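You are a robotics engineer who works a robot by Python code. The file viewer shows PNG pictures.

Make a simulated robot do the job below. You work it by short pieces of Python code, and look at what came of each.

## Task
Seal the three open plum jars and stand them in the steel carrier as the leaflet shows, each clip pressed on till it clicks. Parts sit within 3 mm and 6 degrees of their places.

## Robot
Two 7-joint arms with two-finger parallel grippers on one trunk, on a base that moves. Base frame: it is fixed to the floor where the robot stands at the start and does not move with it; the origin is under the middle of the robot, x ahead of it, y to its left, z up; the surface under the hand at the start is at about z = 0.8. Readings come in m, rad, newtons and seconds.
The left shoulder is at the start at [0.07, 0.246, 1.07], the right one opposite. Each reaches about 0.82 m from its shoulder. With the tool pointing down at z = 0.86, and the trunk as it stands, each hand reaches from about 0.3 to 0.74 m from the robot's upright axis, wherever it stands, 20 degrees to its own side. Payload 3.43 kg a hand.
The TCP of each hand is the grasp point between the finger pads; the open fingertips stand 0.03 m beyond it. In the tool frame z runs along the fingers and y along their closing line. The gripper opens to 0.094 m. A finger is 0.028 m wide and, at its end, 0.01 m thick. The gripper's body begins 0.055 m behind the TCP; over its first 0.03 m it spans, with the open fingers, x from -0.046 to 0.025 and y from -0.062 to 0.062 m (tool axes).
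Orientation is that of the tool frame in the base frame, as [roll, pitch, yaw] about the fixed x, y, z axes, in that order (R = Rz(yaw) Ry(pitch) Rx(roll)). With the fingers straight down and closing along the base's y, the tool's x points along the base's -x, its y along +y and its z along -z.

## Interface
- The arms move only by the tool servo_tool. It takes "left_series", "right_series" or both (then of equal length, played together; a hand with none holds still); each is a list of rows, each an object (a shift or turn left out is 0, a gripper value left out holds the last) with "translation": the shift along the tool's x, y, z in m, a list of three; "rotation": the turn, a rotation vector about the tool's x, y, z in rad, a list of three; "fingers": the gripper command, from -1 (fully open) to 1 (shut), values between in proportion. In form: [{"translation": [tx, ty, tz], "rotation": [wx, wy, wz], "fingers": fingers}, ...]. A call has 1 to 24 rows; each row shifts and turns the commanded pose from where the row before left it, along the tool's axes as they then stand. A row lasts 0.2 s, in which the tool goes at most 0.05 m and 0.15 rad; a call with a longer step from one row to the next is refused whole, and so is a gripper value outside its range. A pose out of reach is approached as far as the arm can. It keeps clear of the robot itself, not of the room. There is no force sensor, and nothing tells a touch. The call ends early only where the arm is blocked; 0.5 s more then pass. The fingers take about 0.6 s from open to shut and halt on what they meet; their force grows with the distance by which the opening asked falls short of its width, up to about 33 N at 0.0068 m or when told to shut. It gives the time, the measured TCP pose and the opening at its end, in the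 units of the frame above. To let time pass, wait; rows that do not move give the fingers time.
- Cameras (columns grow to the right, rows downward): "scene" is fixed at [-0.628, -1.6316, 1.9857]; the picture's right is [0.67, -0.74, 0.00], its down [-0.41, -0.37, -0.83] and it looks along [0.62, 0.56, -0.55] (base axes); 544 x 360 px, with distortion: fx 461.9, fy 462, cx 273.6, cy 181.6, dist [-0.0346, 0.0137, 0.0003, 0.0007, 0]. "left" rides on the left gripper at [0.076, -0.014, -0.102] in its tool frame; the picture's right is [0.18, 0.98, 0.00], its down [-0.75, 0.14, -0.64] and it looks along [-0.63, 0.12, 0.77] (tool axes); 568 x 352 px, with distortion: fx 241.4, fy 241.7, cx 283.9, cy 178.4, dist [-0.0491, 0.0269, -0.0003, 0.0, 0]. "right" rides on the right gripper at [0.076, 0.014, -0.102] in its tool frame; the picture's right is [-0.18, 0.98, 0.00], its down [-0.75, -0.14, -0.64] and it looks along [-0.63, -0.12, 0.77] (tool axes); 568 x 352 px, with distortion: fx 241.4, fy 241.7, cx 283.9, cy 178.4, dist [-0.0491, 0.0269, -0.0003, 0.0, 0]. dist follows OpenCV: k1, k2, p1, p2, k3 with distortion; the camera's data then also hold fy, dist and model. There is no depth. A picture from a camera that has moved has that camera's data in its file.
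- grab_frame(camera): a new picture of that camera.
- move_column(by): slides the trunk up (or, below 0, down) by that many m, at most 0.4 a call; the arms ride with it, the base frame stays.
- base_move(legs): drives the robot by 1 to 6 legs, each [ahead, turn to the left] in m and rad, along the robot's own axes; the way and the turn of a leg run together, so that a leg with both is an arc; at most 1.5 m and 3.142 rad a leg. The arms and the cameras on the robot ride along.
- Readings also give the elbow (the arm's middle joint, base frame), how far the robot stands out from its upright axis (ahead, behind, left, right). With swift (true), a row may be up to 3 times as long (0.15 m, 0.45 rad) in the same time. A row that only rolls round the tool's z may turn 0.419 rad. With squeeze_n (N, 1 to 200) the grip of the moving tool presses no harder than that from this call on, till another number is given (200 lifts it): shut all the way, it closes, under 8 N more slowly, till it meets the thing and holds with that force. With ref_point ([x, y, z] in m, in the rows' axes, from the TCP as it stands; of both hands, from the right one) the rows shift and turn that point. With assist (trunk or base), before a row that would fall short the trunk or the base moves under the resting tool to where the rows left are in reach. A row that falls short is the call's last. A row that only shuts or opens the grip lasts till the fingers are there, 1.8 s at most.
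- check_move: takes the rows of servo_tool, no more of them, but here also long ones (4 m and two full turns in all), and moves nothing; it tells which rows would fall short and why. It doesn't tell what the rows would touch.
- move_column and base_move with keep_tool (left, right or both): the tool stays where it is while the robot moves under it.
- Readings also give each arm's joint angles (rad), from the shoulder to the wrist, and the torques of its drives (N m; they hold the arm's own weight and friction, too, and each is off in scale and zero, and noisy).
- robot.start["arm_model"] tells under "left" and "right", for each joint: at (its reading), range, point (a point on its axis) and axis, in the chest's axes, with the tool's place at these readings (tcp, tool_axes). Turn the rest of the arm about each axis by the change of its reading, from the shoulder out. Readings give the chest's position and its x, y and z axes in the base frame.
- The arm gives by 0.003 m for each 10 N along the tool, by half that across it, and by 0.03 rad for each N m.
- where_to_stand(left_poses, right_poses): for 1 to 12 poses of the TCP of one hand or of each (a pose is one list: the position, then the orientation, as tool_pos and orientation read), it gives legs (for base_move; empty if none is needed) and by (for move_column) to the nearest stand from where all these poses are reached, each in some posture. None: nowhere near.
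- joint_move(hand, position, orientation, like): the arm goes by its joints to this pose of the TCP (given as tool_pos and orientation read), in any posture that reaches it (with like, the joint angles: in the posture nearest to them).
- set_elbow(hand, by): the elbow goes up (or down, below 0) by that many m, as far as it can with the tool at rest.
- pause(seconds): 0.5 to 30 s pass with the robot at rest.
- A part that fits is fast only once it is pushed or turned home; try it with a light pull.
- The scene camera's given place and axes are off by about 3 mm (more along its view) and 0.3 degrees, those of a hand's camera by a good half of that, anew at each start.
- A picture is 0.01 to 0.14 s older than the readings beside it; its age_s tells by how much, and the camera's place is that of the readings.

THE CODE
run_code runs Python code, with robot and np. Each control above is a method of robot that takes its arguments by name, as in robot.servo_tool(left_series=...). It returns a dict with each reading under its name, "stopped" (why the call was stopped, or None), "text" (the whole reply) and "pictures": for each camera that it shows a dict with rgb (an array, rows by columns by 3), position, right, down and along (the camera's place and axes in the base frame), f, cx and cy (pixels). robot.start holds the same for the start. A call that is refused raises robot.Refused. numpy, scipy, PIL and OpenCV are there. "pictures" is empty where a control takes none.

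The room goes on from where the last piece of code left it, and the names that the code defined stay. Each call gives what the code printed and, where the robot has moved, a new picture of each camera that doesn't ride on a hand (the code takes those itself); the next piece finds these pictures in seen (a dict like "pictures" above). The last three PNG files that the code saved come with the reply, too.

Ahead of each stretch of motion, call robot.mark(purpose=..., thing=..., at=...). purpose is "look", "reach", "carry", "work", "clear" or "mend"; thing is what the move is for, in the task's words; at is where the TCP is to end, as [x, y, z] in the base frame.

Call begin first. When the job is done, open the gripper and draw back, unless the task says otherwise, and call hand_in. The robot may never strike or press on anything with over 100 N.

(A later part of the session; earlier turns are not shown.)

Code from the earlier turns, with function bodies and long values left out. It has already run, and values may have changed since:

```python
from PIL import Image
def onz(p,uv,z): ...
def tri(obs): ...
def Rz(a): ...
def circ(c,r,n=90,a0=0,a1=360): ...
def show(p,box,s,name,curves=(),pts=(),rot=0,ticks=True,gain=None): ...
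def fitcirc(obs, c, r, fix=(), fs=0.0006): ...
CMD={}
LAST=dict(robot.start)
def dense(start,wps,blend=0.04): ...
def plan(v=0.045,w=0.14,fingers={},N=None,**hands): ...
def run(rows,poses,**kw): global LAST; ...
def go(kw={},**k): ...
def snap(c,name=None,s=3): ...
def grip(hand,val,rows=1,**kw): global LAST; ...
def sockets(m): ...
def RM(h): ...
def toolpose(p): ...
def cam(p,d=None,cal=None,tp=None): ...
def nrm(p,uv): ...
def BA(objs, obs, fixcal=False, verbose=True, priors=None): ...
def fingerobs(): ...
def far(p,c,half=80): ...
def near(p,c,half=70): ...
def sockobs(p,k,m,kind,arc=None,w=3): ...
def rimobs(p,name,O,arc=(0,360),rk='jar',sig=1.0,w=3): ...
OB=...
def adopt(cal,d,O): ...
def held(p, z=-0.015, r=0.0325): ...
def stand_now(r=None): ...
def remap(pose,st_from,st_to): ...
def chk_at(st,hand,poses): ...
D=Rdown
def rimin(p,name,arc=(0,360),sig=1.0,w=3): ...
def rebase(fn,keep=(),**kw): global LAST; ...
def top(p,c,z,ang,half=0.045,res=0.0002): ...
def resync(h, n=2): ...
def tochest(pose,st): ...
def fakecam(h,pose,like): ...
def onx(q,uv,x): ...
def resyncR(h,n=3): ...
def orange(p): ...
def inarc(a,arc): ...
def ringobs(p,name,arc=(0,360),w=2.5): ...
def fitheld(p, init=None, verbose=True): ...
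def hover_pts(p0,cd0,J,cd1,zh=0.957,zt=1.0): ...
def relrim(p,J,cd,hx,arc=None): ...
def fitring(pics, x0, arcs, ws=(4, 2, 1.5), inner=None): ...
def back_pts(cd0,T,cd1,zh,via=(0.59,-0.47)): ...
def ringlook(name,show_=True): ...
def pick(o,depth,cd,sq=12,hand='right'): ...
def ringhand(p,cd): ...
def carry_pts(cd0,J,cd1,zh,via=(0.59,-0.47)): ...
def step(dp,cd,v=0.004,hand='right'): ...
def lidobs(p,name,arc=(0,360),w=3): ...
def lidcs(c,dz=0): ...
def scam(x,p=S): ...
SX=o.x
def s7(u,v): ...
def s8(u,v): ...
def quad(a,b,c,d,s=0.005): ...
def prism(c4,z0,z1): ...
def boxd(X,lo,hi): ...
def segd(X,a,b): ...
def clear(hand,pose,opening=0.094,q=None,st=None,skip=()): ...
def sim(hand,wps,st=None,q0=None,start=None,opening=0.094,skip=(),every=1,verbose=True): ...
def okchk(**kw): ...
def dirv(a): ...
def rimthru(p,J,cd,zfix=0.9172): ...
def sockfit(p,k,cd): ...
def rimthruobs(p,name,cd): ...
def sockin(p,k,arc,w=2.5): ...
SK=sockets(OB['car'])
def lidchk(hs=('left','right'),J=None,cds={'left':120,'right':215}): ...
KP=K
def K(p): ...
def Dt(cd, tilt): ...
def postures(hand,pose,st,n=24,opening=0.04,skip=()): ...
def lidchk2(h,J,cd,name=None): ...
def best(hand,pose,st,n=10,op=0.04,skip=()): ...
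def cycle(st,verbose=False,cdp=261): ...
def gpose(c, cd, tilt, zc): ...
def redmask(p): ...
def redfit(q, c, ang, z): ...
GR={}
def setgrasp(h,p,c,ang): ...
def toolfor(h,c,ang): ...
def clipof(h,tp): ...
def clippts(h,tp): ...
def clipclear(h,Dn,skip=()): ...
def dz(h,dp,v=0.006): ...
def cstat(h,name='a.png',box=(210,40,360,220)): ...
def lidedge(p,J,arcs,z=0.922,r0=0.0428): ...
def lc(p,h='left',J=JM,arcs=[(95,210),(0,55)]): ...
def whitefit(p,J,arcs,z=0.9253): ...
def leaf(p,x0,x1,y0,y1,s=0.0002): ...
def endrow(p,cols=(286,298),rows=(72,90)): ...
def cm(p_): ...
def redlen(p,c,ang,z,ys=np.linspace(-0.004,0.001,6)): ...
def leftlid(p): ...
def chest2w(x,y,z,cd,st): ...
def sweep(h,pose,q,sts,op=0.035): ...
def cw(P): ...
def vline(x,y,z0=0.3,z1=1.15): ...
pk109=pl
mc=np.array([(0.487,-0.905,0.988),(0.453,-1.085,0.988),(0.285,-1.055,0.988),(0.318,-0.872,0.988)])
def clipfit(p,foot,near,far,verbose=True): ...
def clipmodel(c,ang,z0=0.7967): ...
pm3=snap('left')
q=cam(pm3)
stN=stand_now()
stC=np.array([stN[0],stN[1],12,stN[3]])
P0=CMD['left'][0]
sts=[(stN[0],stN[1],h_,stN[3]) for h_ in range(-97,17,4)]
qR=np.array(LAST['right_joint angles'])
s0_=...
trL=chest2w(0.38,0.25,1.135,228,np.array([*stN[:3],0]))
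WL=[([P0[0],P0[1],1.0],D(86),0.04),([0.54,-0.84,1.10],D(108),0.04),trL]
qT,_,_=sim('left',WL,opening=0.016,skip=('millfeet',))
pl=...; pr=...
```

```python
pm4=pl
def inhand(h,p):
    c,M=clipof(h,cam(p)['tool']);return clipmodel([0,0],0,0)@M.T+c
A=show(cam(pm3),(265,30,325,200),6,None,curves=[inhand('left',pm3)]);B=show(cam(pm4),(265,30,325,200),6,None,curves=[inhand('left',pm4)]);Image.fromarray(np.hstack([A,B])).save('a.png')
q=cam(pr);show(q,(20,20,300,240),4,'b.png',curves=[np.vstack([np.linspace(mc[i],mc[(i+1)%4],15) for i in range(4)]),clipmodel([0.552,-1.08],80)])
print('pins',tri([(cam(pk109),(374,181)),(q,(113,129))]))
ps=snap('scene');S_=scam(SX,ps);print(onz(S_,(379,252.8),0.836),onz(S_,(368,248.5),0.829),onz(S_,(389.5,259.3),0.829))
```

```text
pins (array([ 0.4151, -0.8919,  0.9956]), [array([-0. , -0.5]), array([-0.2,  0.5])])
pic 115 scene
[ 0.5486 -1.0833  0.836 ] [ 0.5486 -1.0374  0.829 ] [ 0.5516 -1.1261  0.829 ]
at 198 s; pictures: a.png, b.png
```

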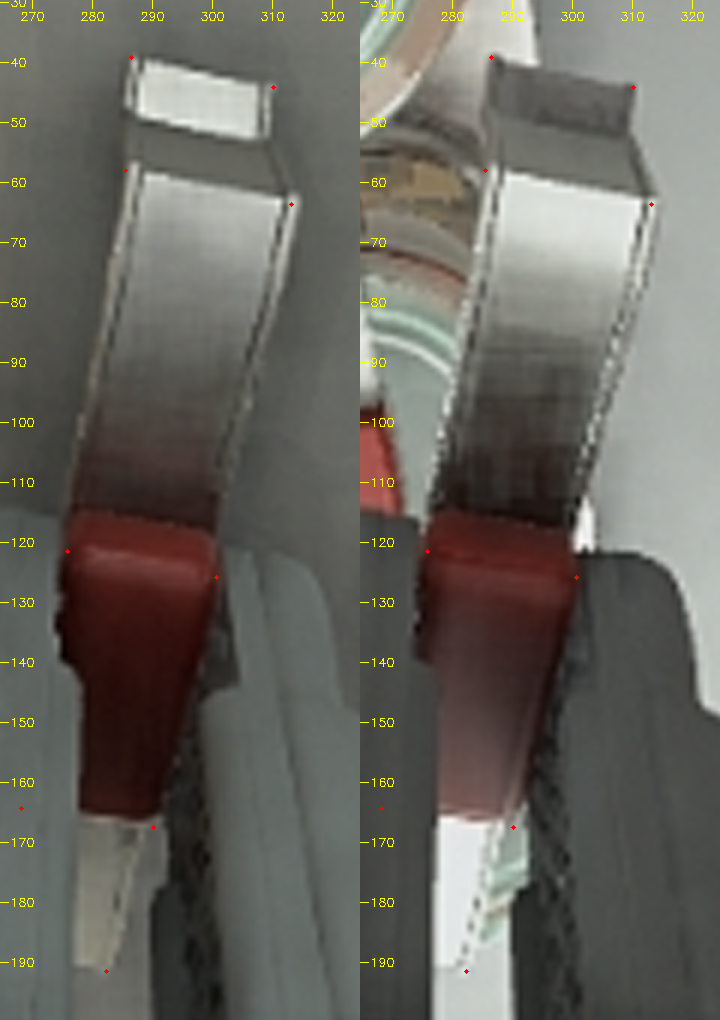

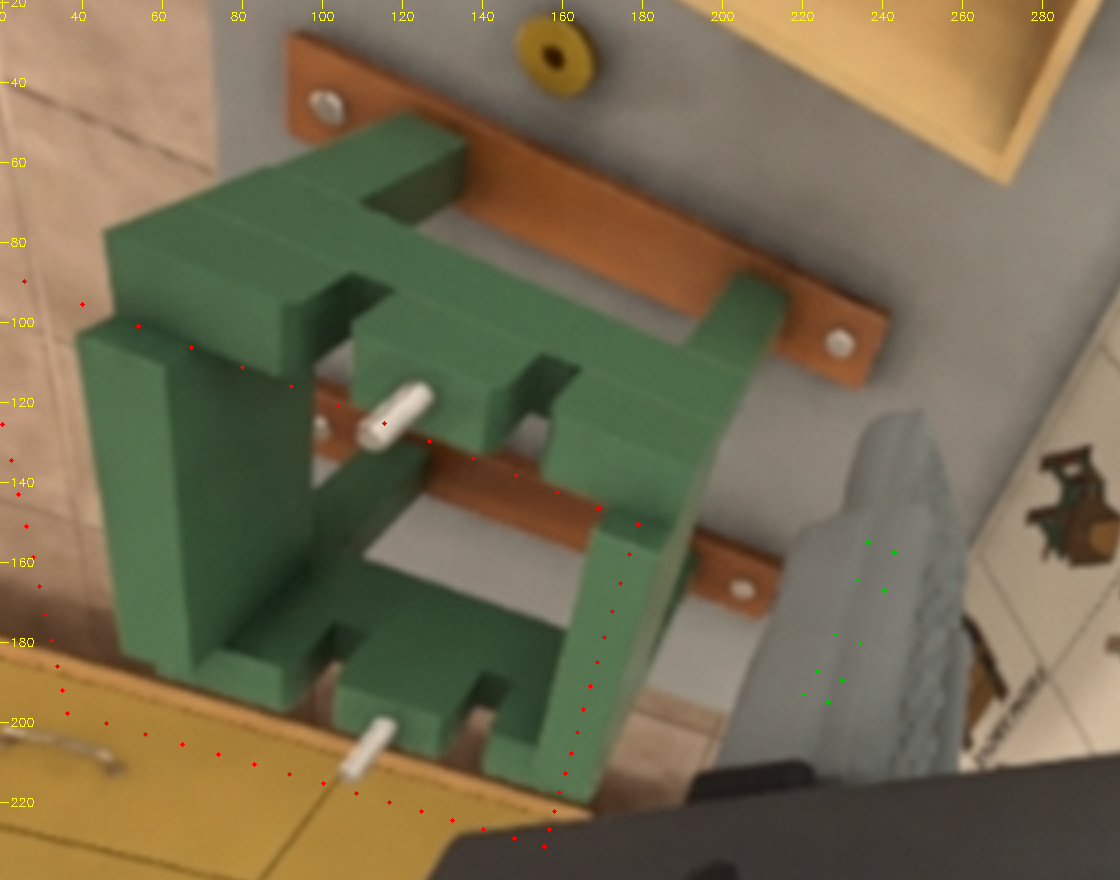

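```python
GR['left']=(GR['left'][0],GR['left'][1])
JL=np.array([0.5762,0.1454]);KP['K2']=[0.549,-1.082]
WL=[(*toolfor('left',[0.570,0.125,0.99],258),0.03),(*toolfor('left',[*JL,0.96],260.9),0.01),toolfor('left',[*JL,0.937],260.9)]
WR=[([0.565,-1.02,1.05],D(92),0.06),([*KP['K2'],0.96],D(86),0.03),([*KP['K2'],0.905],D(86))]
sim('left',WL,opening=0.016,skip=('jars',));sim('right',WR,opening=0.035)
robot.mark(purpose='reach',thing='third clip (right hand), second clip to the left jar (left hand)',at=[0.549,-1.082,0.862])
if okchk(left=WL,right=WR):
    r=go(left=WL,right=WR)
    pl=snap('left');pr=snap('right','r.png',2);pn1=pr
    show(cam(pl),(200,10,370,215),5,'a.png',curves=[circ([*JL,0.9253],0.0298,40),circ([*JL,0.922],0.0435,40),inhand('left',pl)])
    show(cam(pr),(235,10,335,200),5.5,'b.png')
```

```text
min clear 0.121 ('rollers', 'tip', array([0.576, 0.144, 1.002])) ik err 0.0002 q end [ 2.    1.32  1.07  1.86 -0.94 -1.76  2.24]
min clear 0.041 ('mill', 'body', array([ 0.549, -1.082,  0.925])) ik err 0.0001 q end [ 2.23  2.03  1.08  0.99 -1.28 -1.83  1.49]
12 rows: every row is in reach
left t 201.4 pos [0.5744 0.1426 1.0029] err mm [-1.4 -1.8  0.6] fk [-1.8 -2.1  0.6] rot [0.001 0.003 0.005] open 0.0148 q [2.044, 1.318, 1.037, 1.864, -0.935, -1.759, 2.241]
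right t 201.4 pos [ 0.5443 -1.0832  0.9053] err mm [-4.7 -1.2  0.3] fk [-5.7 -2.1 -0. ] rot [-0.001 -0.002 -0.007] open 0.0348 q [2.201, 2.037, 1.103, 1.012, -1.278, -1.836, 1.503]
pic 116 left
pic 117 right
at 201 s; pictures: scene, r.png, a.png, b.png
```

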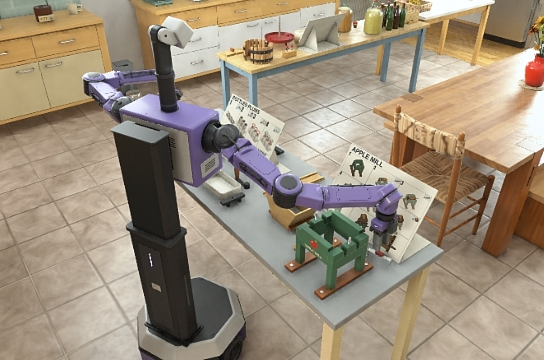

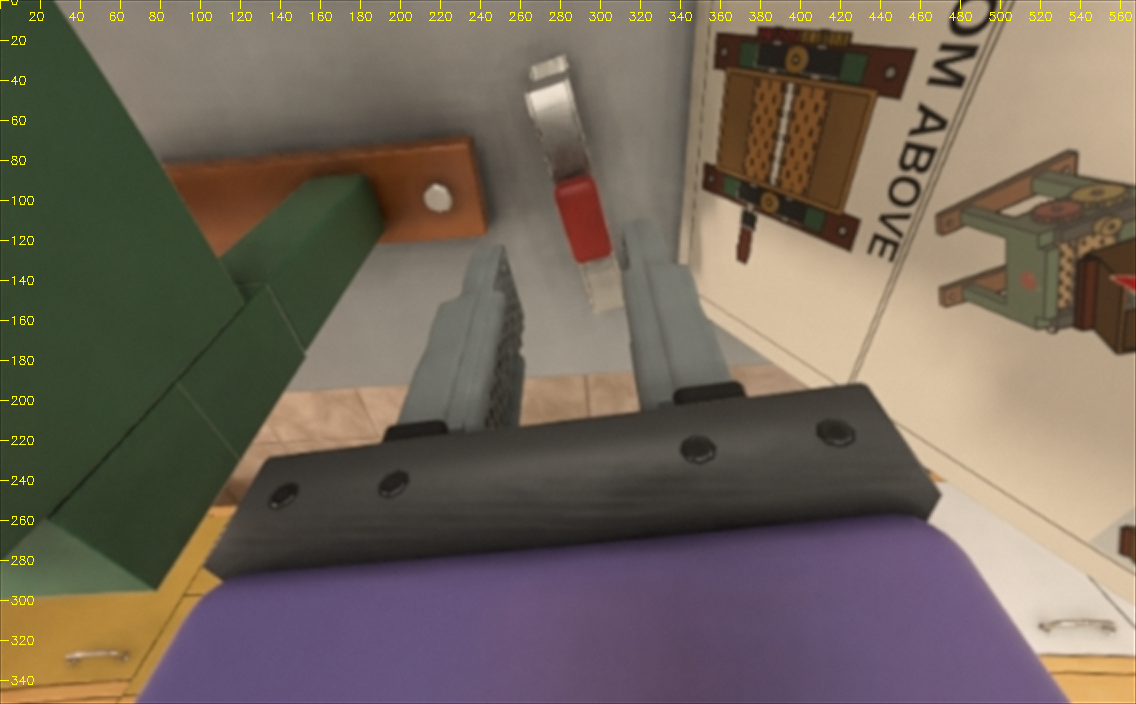

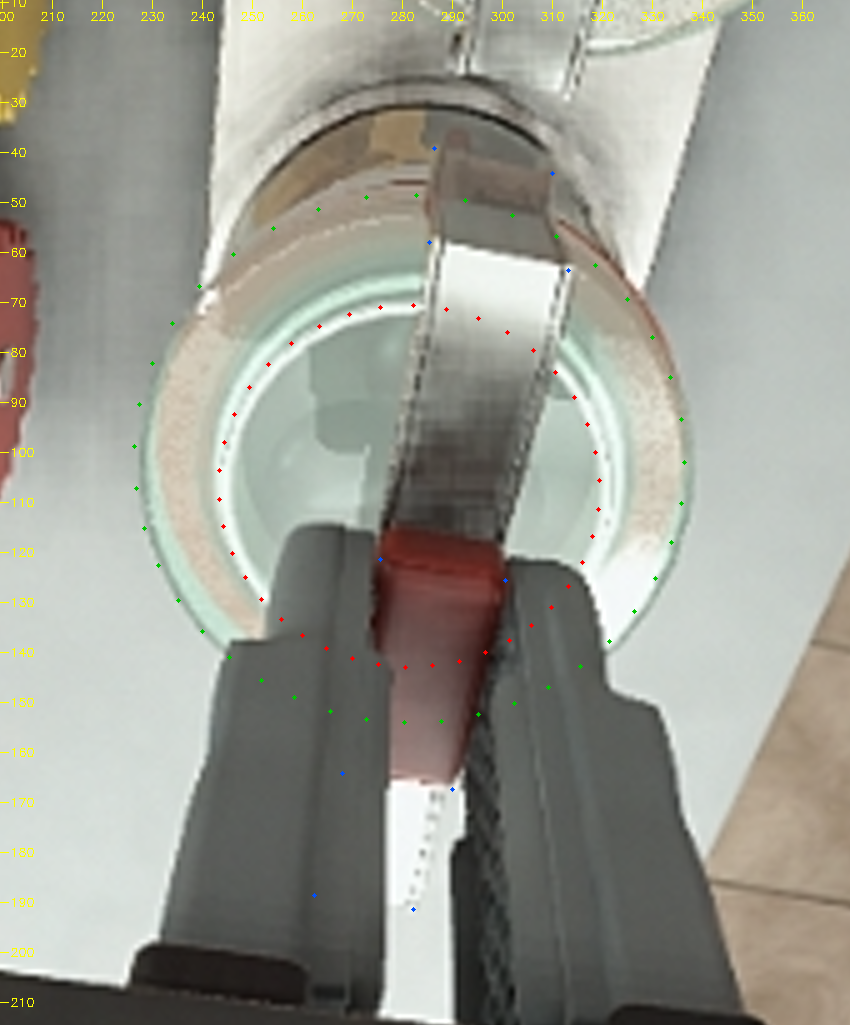

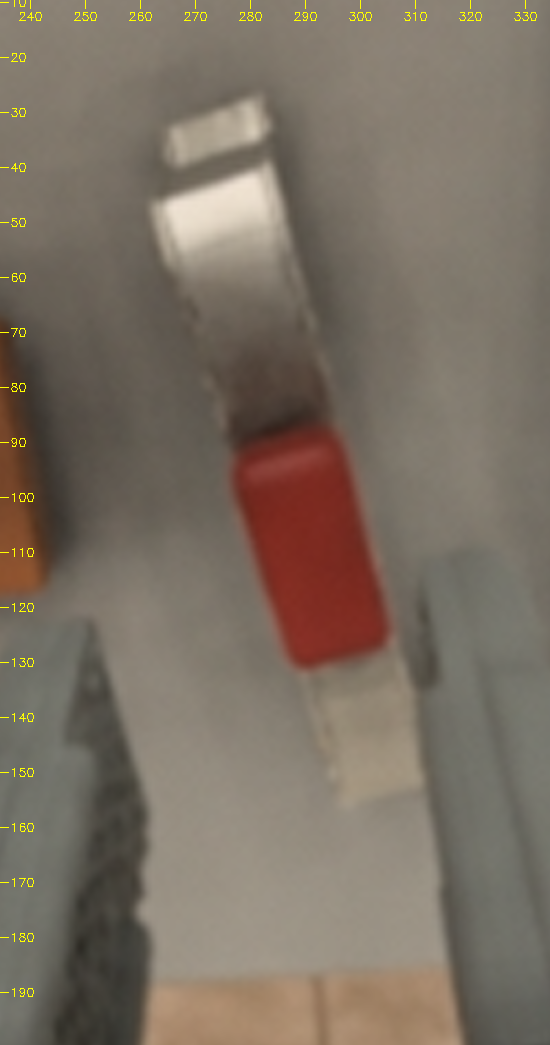

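```python
c1,c2,ang=clipfit(pn1,[(264,33),(282.5,26.5)],[(261.8,46),(284.3,39)],[(296,156.8),(312.5,152.5)])
q=cam(pn1);print('tool',q['tool'][0]);K2=(c1[:2]+c2[:2])/2;a2=ang
show(q,(245,15,325,170),6,'b.png',curves=[clipmodel(K2,a2)])
def lidvsclip(h,p,J,arcs,name='a.png'):
    x,e,ob=whitefit(p,J,arcs);q=cam(p);xz,e2=fitcirc(ob,[*x[:2],0.9253],0.0298,'rz');c,M=clipof(h,q['tool'])
    print(h,'lid',np.round(x[:3],4),'fixed z',np.round(xz[:2],4),'res',round(e*1e3,2),'feet',np.round(c,4),'lid-clip',np.round((x[:2]-c[:2])*1e3,1),np.round((xz[:2]-c[:2])*1e3,1),'yaw %.1f'%np.degrees(np.arctan2(M[1,0],M[0,0])),np.round(M[:,2],3))
    if name:show(q,(200,10,370,215),5,name,pts=np.vstack([o[1] for o in ob]),curves=[inhand(h,p)])
    return x,xz,c
o_=lidvsclip('left',pl,JL,[(280,385),(145,205)])
print(clear('right',(np.array([*K2,0.862]),D(a2)),0.035,np.array(LAST['right_joint angles']),stand_now()))
```

```text
len 0.0938 ang 90.9 by ends [ 0.5484 -1.0845] by foot [ 0.5485 -1.0845] w [0.0149, 0.0157, 0.0153]
tool [ 0.5435 -1.0826  0.9048]
left lid [0.5751 0.1458 0.9256] fixed z [0.5751 0.1459] res 0.15 feet [0.5744 0.1441 0.9374] lid-clip [0.6 1.7] [0.6 1.8] yaw -98.9 [0.001 0.    1.   ]
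(np.float64(0.023130113799018033), 'millfeet', 'tip')
at 201 s; pictures: b.png, a.png
```

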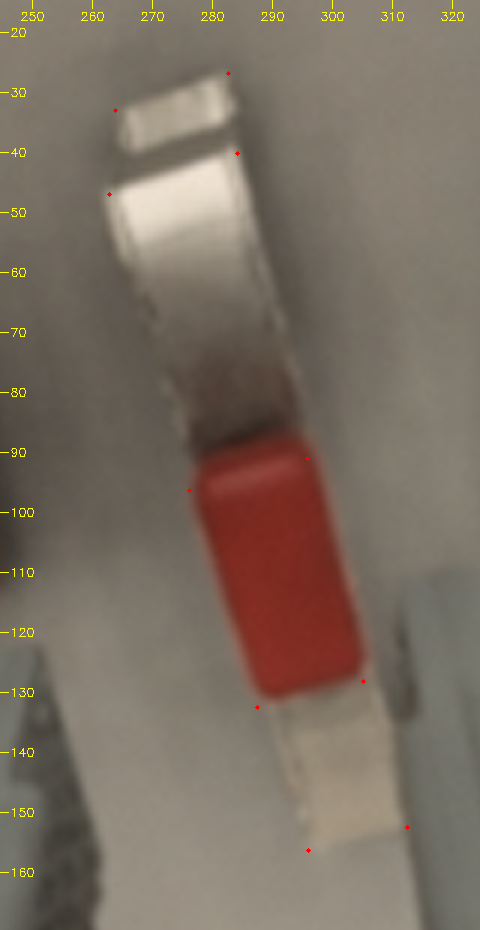

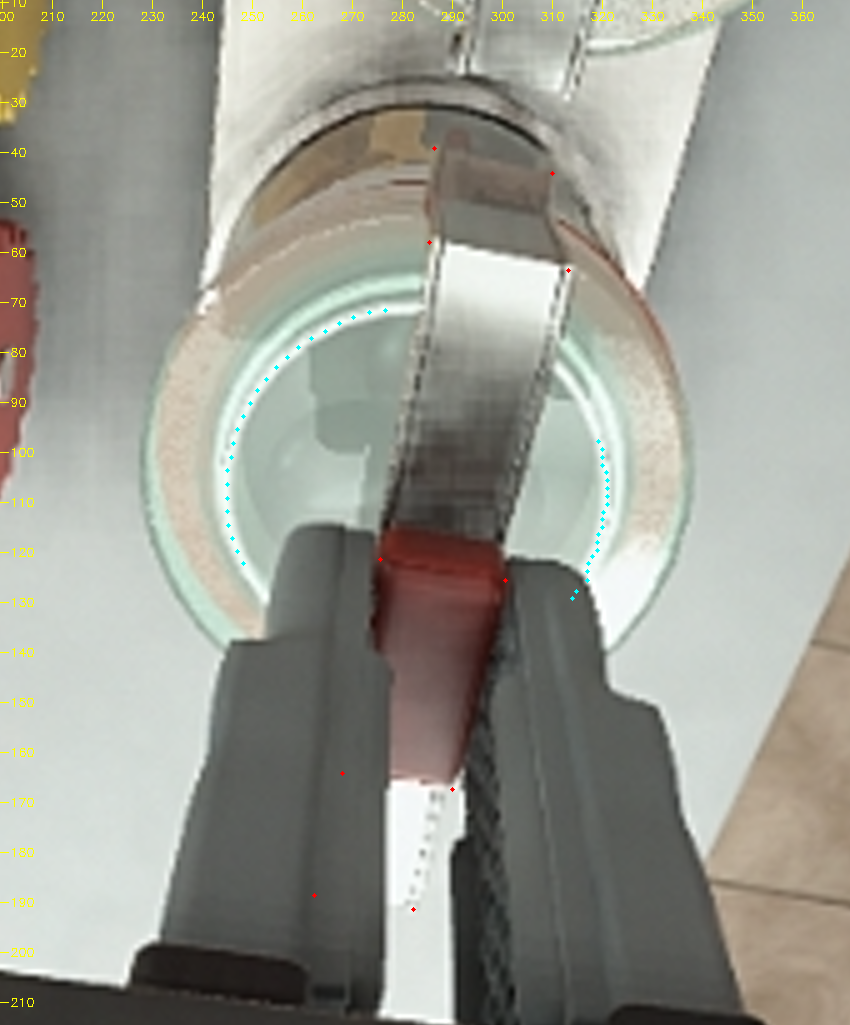

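```python
t=cam(pn1)['tool'][0];tg=CMD['right'][0]+np.array([*K2,0.8620])-t
pL=CMD['left'][0]+[0.0006,0.0018,0];RL=CMD['left'][1]
r=go(right=[([tg[0],tg[1],tg[2]+0.025],D(91.3),0.006),(tg,D(91.3))],left=[(pL+[0,0,-0.006],RL,0.002),(pL+[0,0,-0.023],RL)],v=0.012)
pl=snap('left');pr=snap('right');pn2=pr;print(cam(pr)['tool'][0])
o_=lidvsclip('left',pl,JL,[(282,365),(172,225)])
show(cam(pr),(235,20,335,215),5.5,'b.png',curves=[clipmodel(K2,a2)])
```

```text
right t 203.2 pos [ 0.5505 -1.0843  0.8619] err mm [-3.4 -0.4 -0.3] fk [-2.5 -1.4  0. ] rot [ 0.    -0.    -0.008] open 0.0348 q [2.346, 2.012, 0.888, 0.897, -1.321, -1.696, 1.318]
left t 203.2 pos [0.5769 0.1458 0.9797] err mm [ 0.5 -0.4  0.4] fk [ 0.1 -2.5  0. ] rot [0.001 0.003 0.003] open 0.0148 q [1.998, 1.309, 1.011, 1.854, -0.998, -1.672, 2.201]
pic 118 left
pic 119 right
[ 0.5508 -1.0843  0.862 ]
left lid [0.5763 0.146  0.9249] fixed z [0.5763 0.1459] res 0.06 feet [0.5766 0.146  0.9146] lid-clip [-0.3  0. ] [-0.3 -0.1] yaw -98.9 [ 0.001 -0.     1.   ]
at 203 s; pictures: scene, a.png, b.png
```

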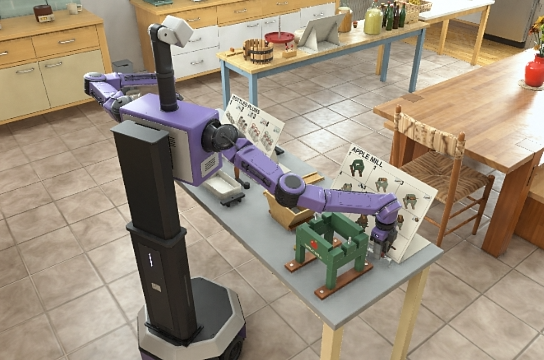

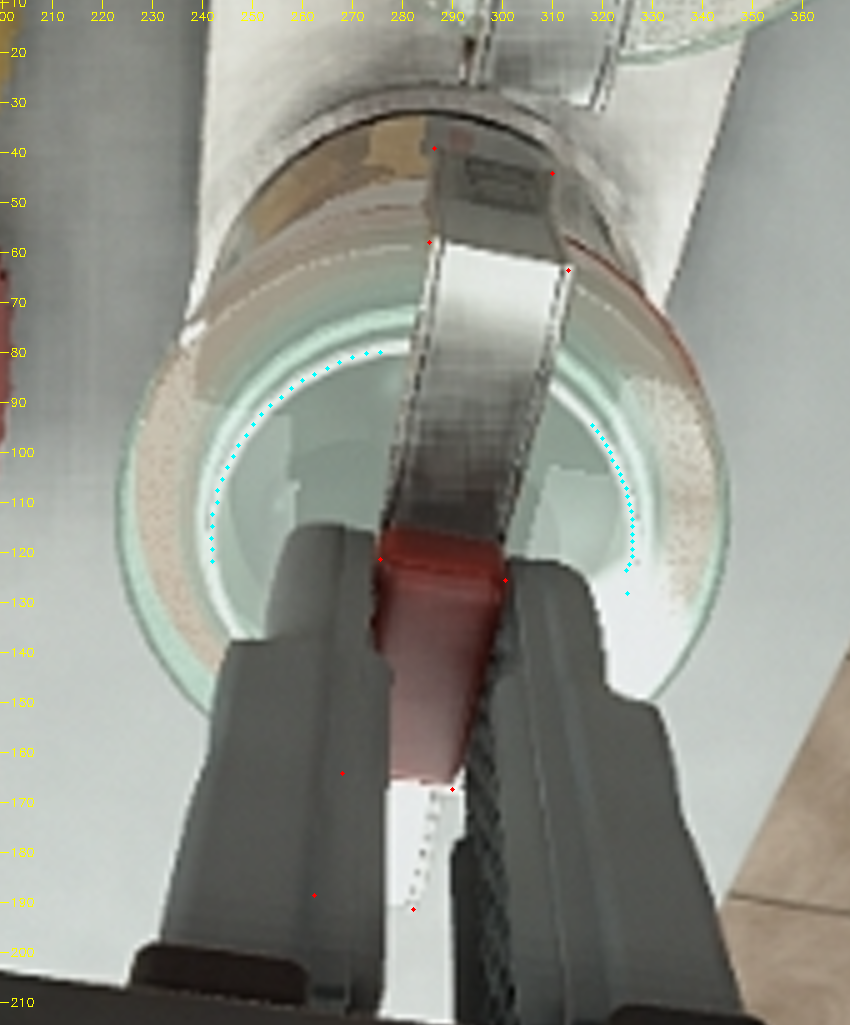

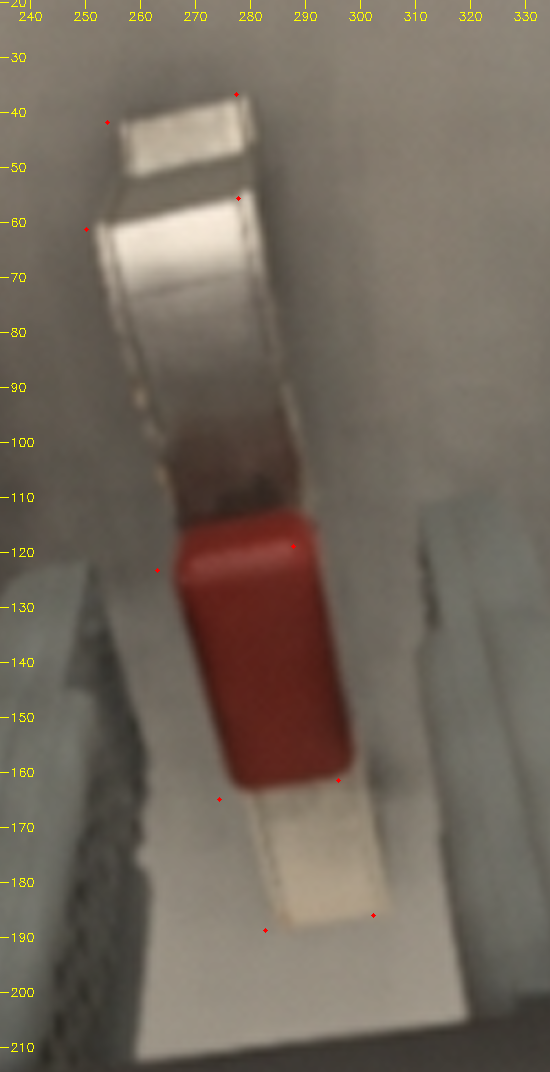

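```python
robot.mark(purpose='work',thing='second clip',at=[0.5762,0.1454,0.961])
print(LAST['left_joint torques'])
r=go(left=[(CMD['left'][0]+[-0.0002,0,-0.0215],RL)],right=[(CMD['right'][0]+[-0.0011,0.0005,0.0003],D(91.3))],v=0.005,fingers={'right':(0.55,0.3)})
print(LAST['left_joint torques'])
pl=snap('left');pm5=pl
o_=lidvsclip('left',pl,JL,[(282,365),(172,225)])
r=grip('right',1,squeeze_n=200)
pr=snap('right');pn3=pr;print(cam(pr)['tool'][0])
show(cam(pr),(235,20,335,215),5.5,'b.png',curves=[clipmodel(cam(pr)['tool'][0],a2)])
```

```text
[14.19, -2.28, 11.09, -2.0, 0.02, 0.12, -0.08]
left t 205.3 pos [0.5755 0.1464 0.9601] err mm [-0.7  0.2  2.3] fk [ 0.4 -0.9  2.9] rot [0.    0.001 0.004] open 0.0148 q [1.908, 1.311, 1.058, 1.843, -1.049, -1.625, 2.18]
right t 205.3 pos [ 0.5485 -1.0842  0.8629] err mm [-4.3 -0.8  0.4] fk [-1.8 -1.3  0.7] rot [ 0.    -0.002 -0.008] open 0.0211 q [2.337, 2.016, 0.897, 0.906, -1.319, -1.696, 1.319]
[12.41, -3.09, 8.91, -0.8, 0.28, 0.5, -0.05]
pic 120 left
left lid [0.5769 0.1452 0.9259] fixed z [0.5769 0.1454] res 0.15 feet [0.5768 0.1469 0.8947] lid-clip [ 0.1 -1.7] [ 0.1 -1.5] yaw -98.9 [-0.001 -0.     1.   ]
right t 205.9 pos [ 0.5482 -1.0843  0.8629] err mm [-4.6 -0.9  0.4] fk [-2.8 -1.6  0.7] rot [ 0.002 -0.002 -0.01 ] open 0.0149 q [2.337, 2.016, 0.897, 0.904, -1.319, -1.698, 1.318]
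pic 121 right
[ 0.5487 -1.0836  0.8628]
at 206 s; pictures: scene, a.png, b.png
```

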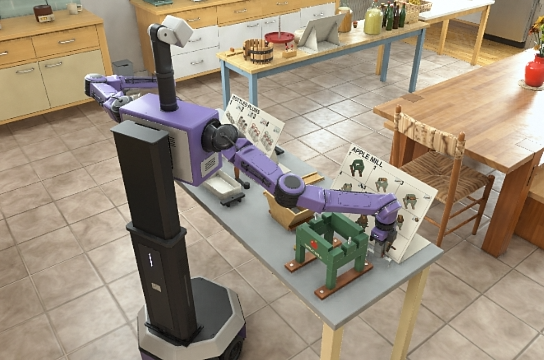

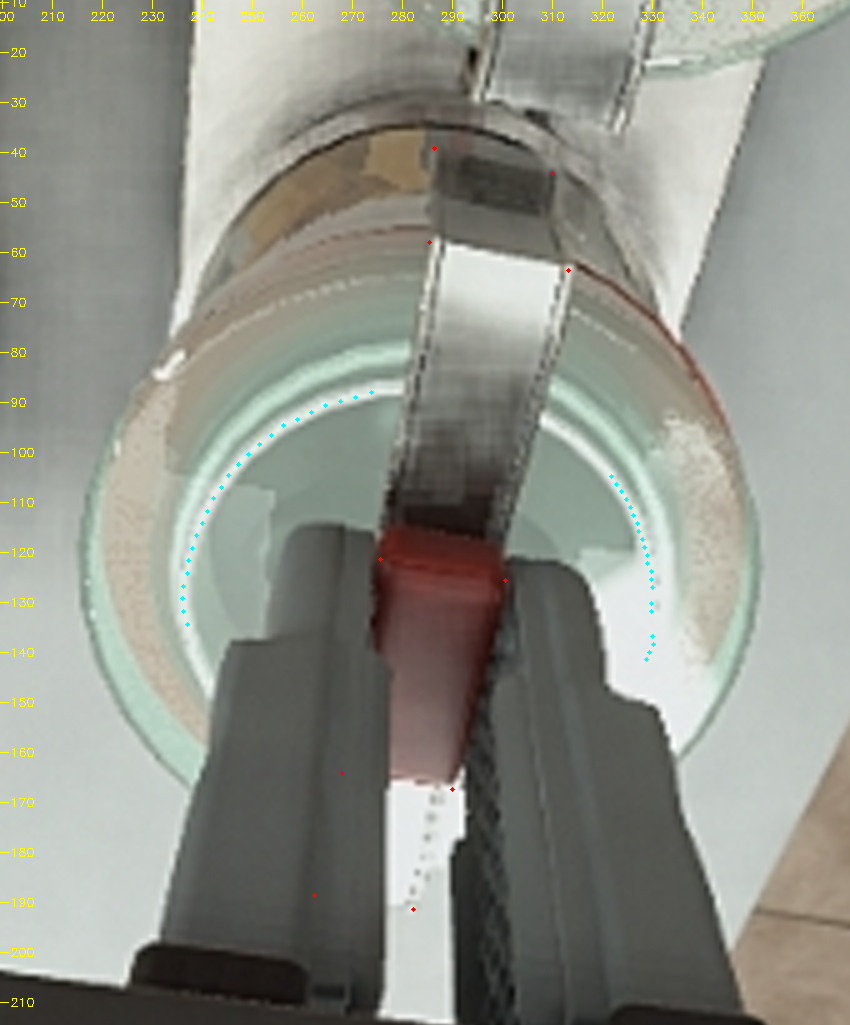

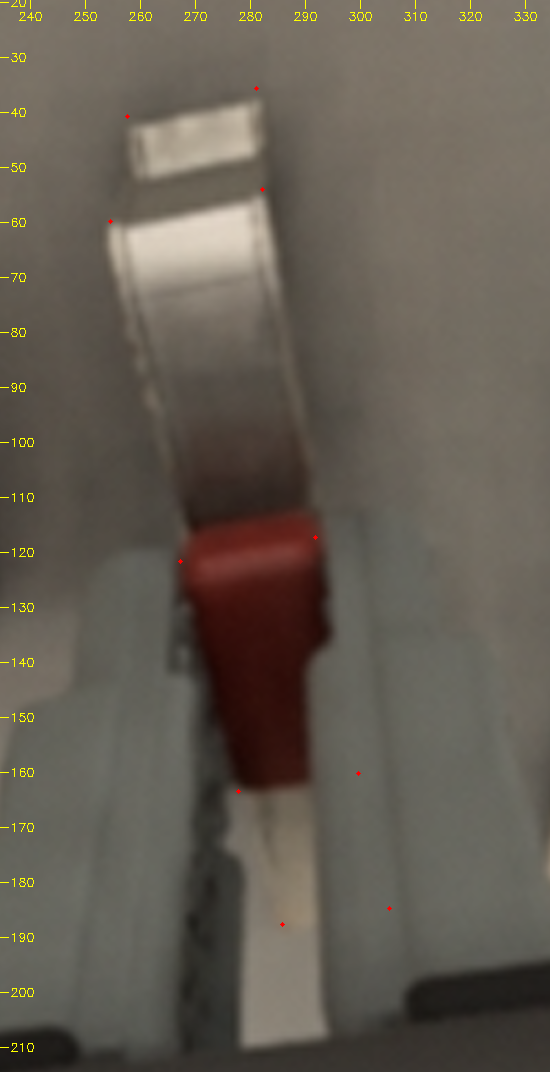

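```python
setgrasp('right',pn3,[0.5489,-1.0846,0.7967],90.9);print(GR['right'])
p0=CMD['left'][0]
r=go(left=[(p0+[-0.0002,-0.0017,0.0010],RL,0.0005),(p0+[-0.0002,-0.0015,-0.0072],RL)],v=0.003)
print(LAST['left_joint torques'])
pl=snap('left');pm6=pl
o_=lidvsclip('left',pl,JL,[(282,365),(172,225)])
```

```text
(array([-0.001 ,  0.0001,  0.0661]), array([[ 1.    , -0.0026,  0.0005],
       [-0.0027, -1.    ,  0.0019],
       [ 0.0005, -0.0019, -1.    ]]))
left t 207.3 pos [0.5753 0.1459 0.9601] err mm [-0.7  1.2  9.5] fk [-0.4  1.3 10. ] rot [ 0.004 -0.006  0.004] open 0.0148 q [1.908, 1.307, 1.054, 1.843, -1.056, -1.618, 2.182]
[3.36, -3.49, 0.85, 1.62, 1.15, 1.21, -0.02]
pic 122 left
left lid [0.576  0.1457 0.9264] fixed z [0.576 0.146] res 0.09 feet [0.5761 0.1475 0.8953] lid-clip [-0.1 -1.8] [-0.1 -1.5] yaw -98.8 [-0.005 -0.004  1.   ]
at 207 s; pictures: scene, a.png
```

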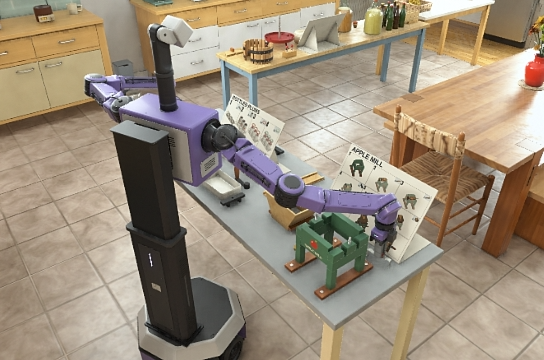

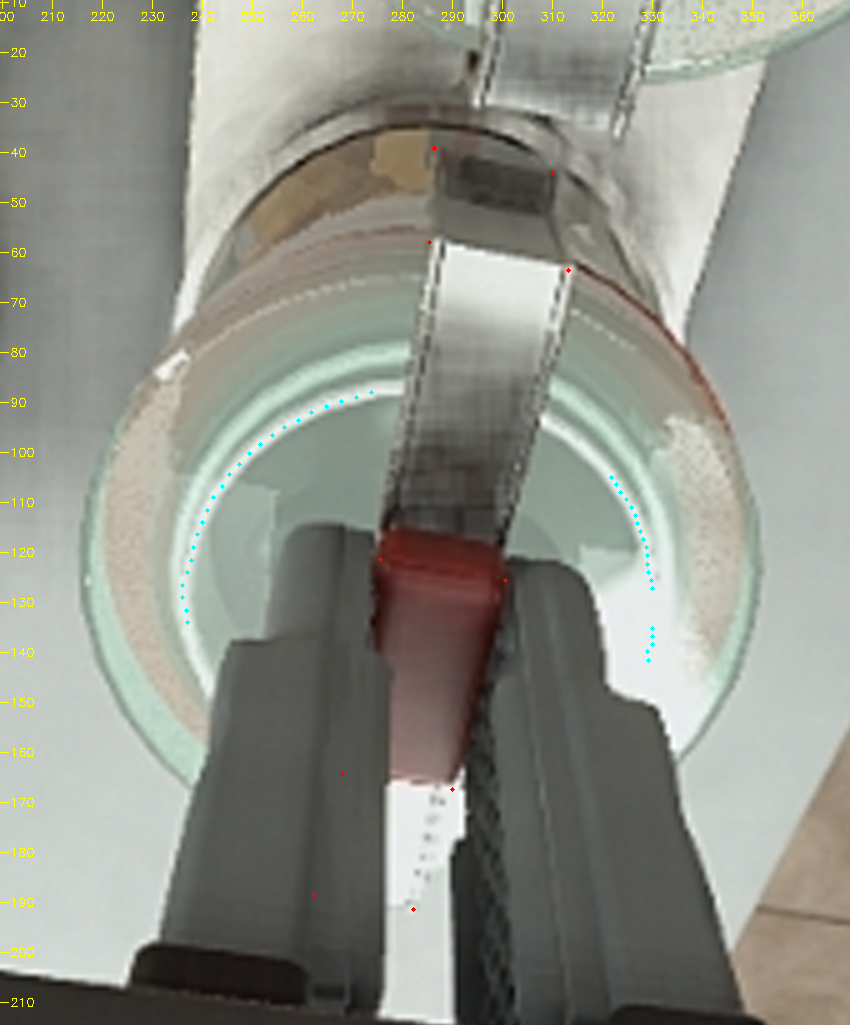

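```python
robot.mark(purpose='work',thing='second clip (light pull)',at=[0.5762,0.1454,0.963])
r=dz('left',[0,0.0008,0.0140],v=0.004)
pl=snap('left');pm7=pl
o_=lidvsclip('left',pl,JL,[(282,365),(172,225)],None)
A=show(cam(pm6),(200,10,370,215),4,None);B=show(cam(pm7),(200,10,370,215),4,None);Image.fromarray(np.hstack([A,B])).save('a.png')
```

```text
left t 209.1 pos [0.5754 0.1468 0.9623] err mm [-0.6  1.3 -2.3] fk [-1.4 -0.1 -2.4] rot [-0.    -0.002  0.002] open 0.0148 q [1.922, 1.316, 1.051, 1.852, -1.045, -1.63, 2.185]
   torques [19.0, -2.9, 15.25, -1.84, 0.3, 0.39, -0.1]
pic 123 left
left lid [0.5755 0.1451 0.9268] fixed z [0.5754 0.1454] res 0.09 feet [0.5754 0.1465 0.8965] lid-clip [ 0.1 -1.4] [ 0.  -1.1] yaw -98.9 [-0.002  0.001  1.   ]
at 209 s; pictures: scene, a.png
```

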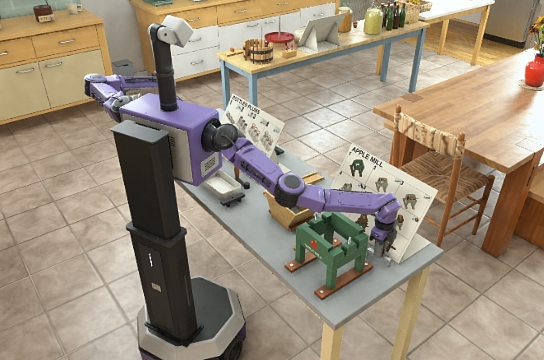

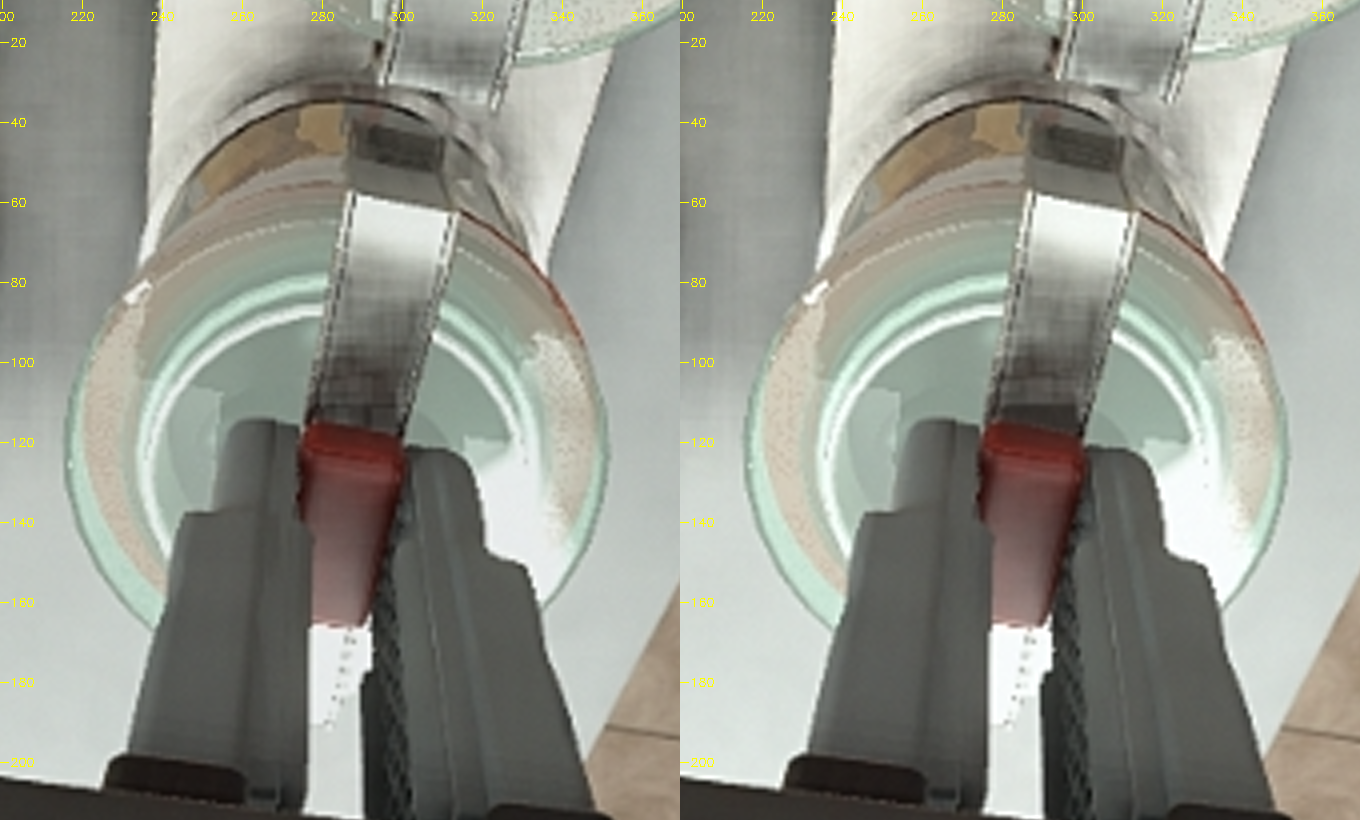

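```python
print(OB['car'],OB['sin'])
q=cam(pm7)
show(q,(225,10,345,90),9,'a.png',curves=[circ(SK[0],0.0484,60),circ(SK[0],0.0446,60)],gain=(60,255))
```

```text
[0.558  0.0412 1.4111 0.108  0.8315 0.0454 0.0485] [0.0453]
at 209 s; pictures: a.png
```

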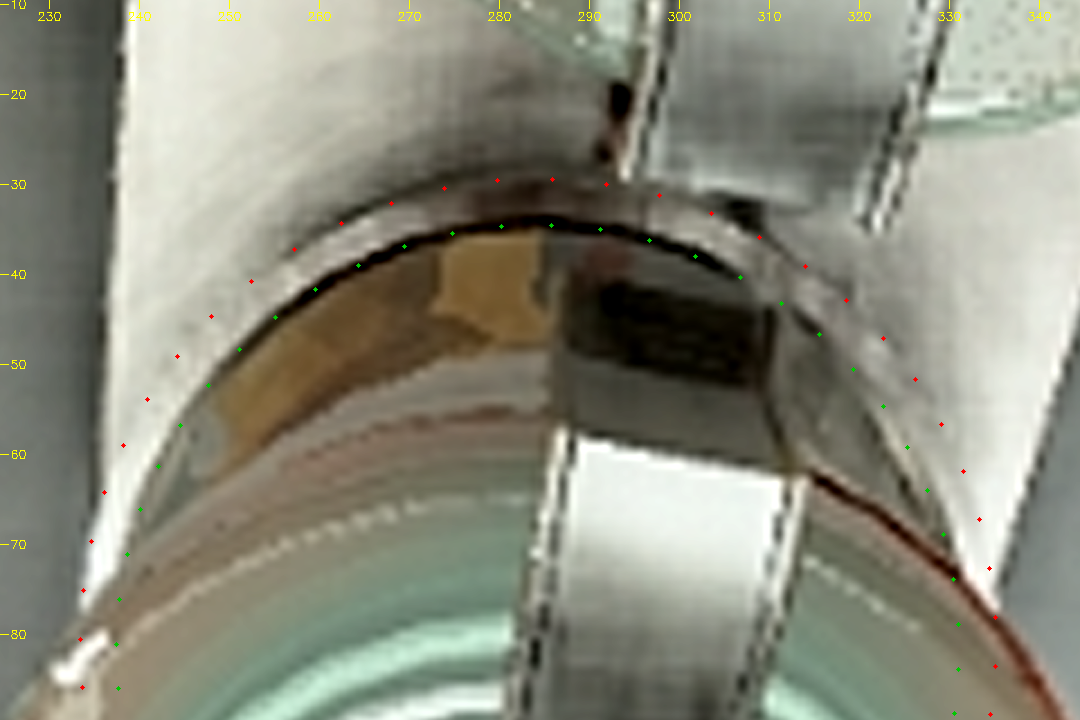

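```python
robot.mark(purpose='carry',thing='left jar back onto its socket floor',at=[0.5751,0.1478,0.9605])
p0=CMD['left'][0]
r=go(left=[(p0+[-0.0002,0.0023,0],RL,0.0005),(p0+[-0.0002,0.0021,-0.0050],RL)],v=0.0025)
print(LAST['left_joint torques'])
pl=snap('left');pm8=pl
o_=lidvsclip('left',pl,[0.5755,0.147],[(282,365),(172,225)],None)
show(cam(pl),(225,10,345,90),9,'a.png',curves=[circ(SK[0],0.0484,60),circ(SK[0],0.0446,60)],gain=(60,255))
```

```text
left t 210.3 pos [0.5753 0.1462 0.961 ] err mm [-0.5 -1.4  1.4] fk [-1.4 -1.5  0.8] rot [-0.001 -0.004  0.004] open 0.0148 q [1.918, 1.314, 1.047, 1.847, -1.051, -1.62, 2.176]
[16.03, -2.05, 11.29, -1.78, 0.09, 0.18, -0.09]
pic 124 left
left lid [0.575  0.1455 0.9253] fixed z [0.575  0.1455] res 0.06 feet [0.575  0.1468 0.8951] lid-clip [ 0.  -1.4] [ 0.  -1.4] yaw -98.9 [-0.003  0.002  1.   ]
at 210 s; pictures: scene, a.png
```

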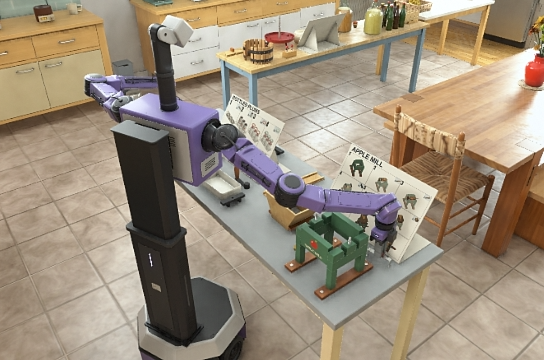

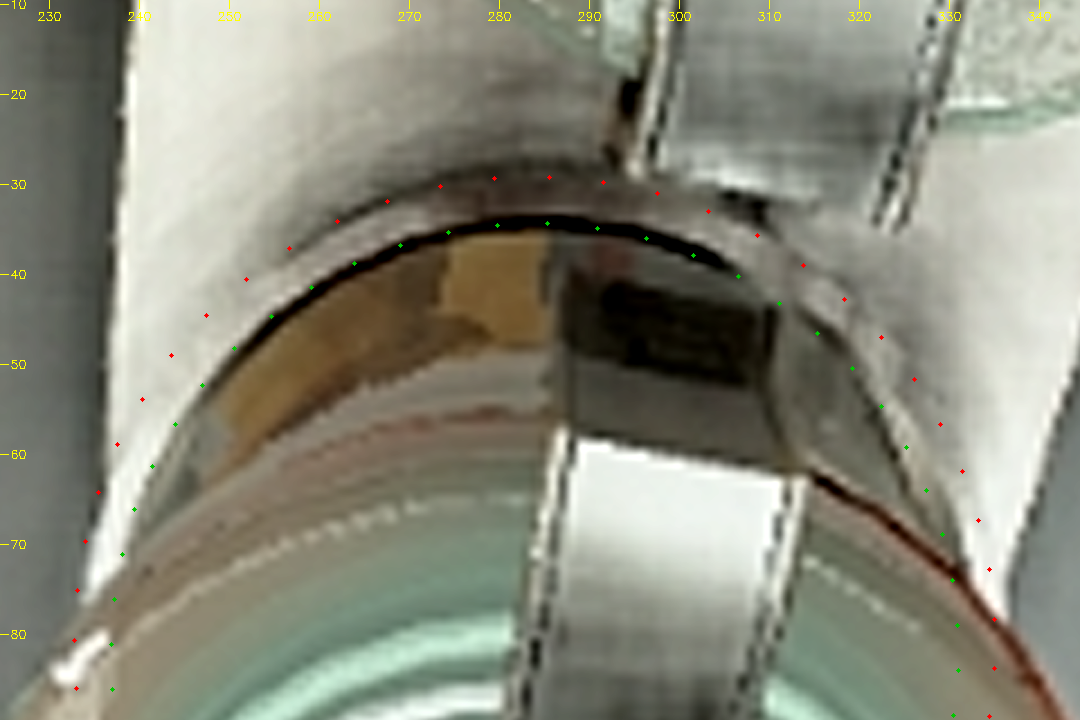

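```python
robot.mark(purpose='clear',thing='second clip',at=[0.55,0.19,1.08])
r=go(left=[(CMD['left'][0]+[0,-0.0008,0.0005],RL)],v=0.004,fingers={'left':0.2})
resync('right',2)
JR=np.array([0.5420,-0.0650]);P0=CMD['right'][0]
WR=[([P0[0]+0.004,P0[1],0.97],D(91),0.03),([0.585,-0.97,1.05],D(98),0.06),([0.615,-0.55,1.07],D(165),0.12),(*toolfor('right',[0.548,-0.10,0.985],255),0.03),(*toolfor('right',[*JR,0.96],260.9),0.01),toolfor('right',[*JR,0.937],260.9)]
sim('right',WR,opening=0.016,skip=('jars','millfeet'));print(clipclear('right',dense(CMD['right'],WR)))
PL=CMD['left'][0]
WL=[(PL+[0,0,0.05],RL,0.02),([0.54,0.20,1.08],D(250))]
sim('left',WL,opening=0.038,skip=('jars',));okchk(right=WR);print(LAST['left_opening'])
```

```text
left t 210.9 pos [0.5761 0.1452 0.9594] err mm [ 0.3 -1.6 -0.7] fk [-2.5 -1.7 -0.3] rot [ 0.    -0.004  0.004] open 0.0381 q [1.918, 1.314, 1.045, 1.85, -1.052, -1.62, 2.18]
resync [-4.1 -0.8  0.3]
min clear 0.040 ('mill', 'body', array([ 0.549, -1.084,  0.871])) ik err 0.0001 q end [ 1.52 -0.25  1.61  1.27 -0.99 -1.95  0.97]
{'plumleaf': 0.058, 'appleleaf': 0.028, 'hopper': 0.077, 'mill': 0.075, 'millfeet': 0.028, 'rollers': 0.138, 'jars': 0.0, 'crank': 0.108, 'tray': 0.124, 'prop': 0.163}
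min clear 0.090 ('rollers', 'tip', array([0.576, 0.147, 0.968])) ik err 0.0001 q end [ 2.15  1.45  1.15  1.81 -0.74 -2.11  2.07]
29 rows: every row is in reach
0.0381
at 211 s; pictures: scene
```

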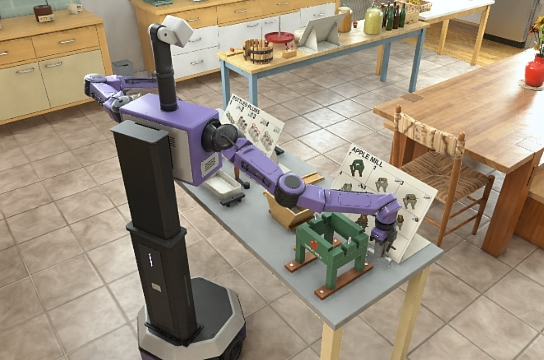

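```python
CMD['right']=(CMD['right'][0],Rz(-0.007)@CMD['right'][1])
WL=[(PL+[0,0,0.05],RL,0.02),([0.55,0.17,1.085],D(250))]
WR=[([P0[0]+0.004,P0[1],0.97],D(91),0.03),([0.585,-0.97,1.05],D(98),0.06),([0.615,-0.55,1.07],D(165),0.12),(*toolfor('right',[0.548,-0.11,0.99],255),0.03),(*toolfor('right',[*JR,0.965],260.9),0.01),toolfor('right',[*JR,0.943],260.9)]
robot.mark(purpose='carry',thing='third clip',at=[0.542,-0.065,0.962])
rows,poses=plan(right=WR);N=len(rows['right'])
rl,pl_=plan(left=WL,v=0.025);n=len(rl['left'])
rows['left']=rl['left']+[{}]*(N-n);poses['left']=list(pl_['left'])+[pl_['left'][-1]]*(N-n)
rows['left']=[x if x else {'translation':[0,0,0]} for x in rows['left']]
r=run(rows,poses)
pl=snap('left','l.png',2);pr=snap('right');pn4=pr
o_=lidvsclip('right',pr,JR,[(145,240),(290,355)])
```

```text
right t 218.8 pos [ 0.5399 -0.0662  1.0092] err mm [-2.1 -0.2  0.1] fk [-2.2 -0.4  1.5] rot [-0.004 -0.001 -0.003] open 0.0149 q [1.546, -0.246, 1.609, 1.279, -0.962, -1.963, 0.988]
left t 218.8 pos [0.5494 0.1704 1.0832] err mm [-0.6  0.4 -1.8] fk [-1.9 -0.1 -0.2] rot [-0.007  0.001  0.002] open 0.0381 q [2.196, 1.407, 1.115, 1.855, -0.71, -2.098, 2.149]
pic 125 left
pic 126 right
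right lid [ 0.5421 -0.0647  0.9254] fixed z [ 0.5421 -0.0647] res 0.09 feet [ 0.5402 -0.0654  0.944 ] lid-clip [1.9 0.7] [1.9 0.7] yaw -99.3 [0.001 0.004 1.   ]
at 219 s; pictures: scene, l.png, a.png
```

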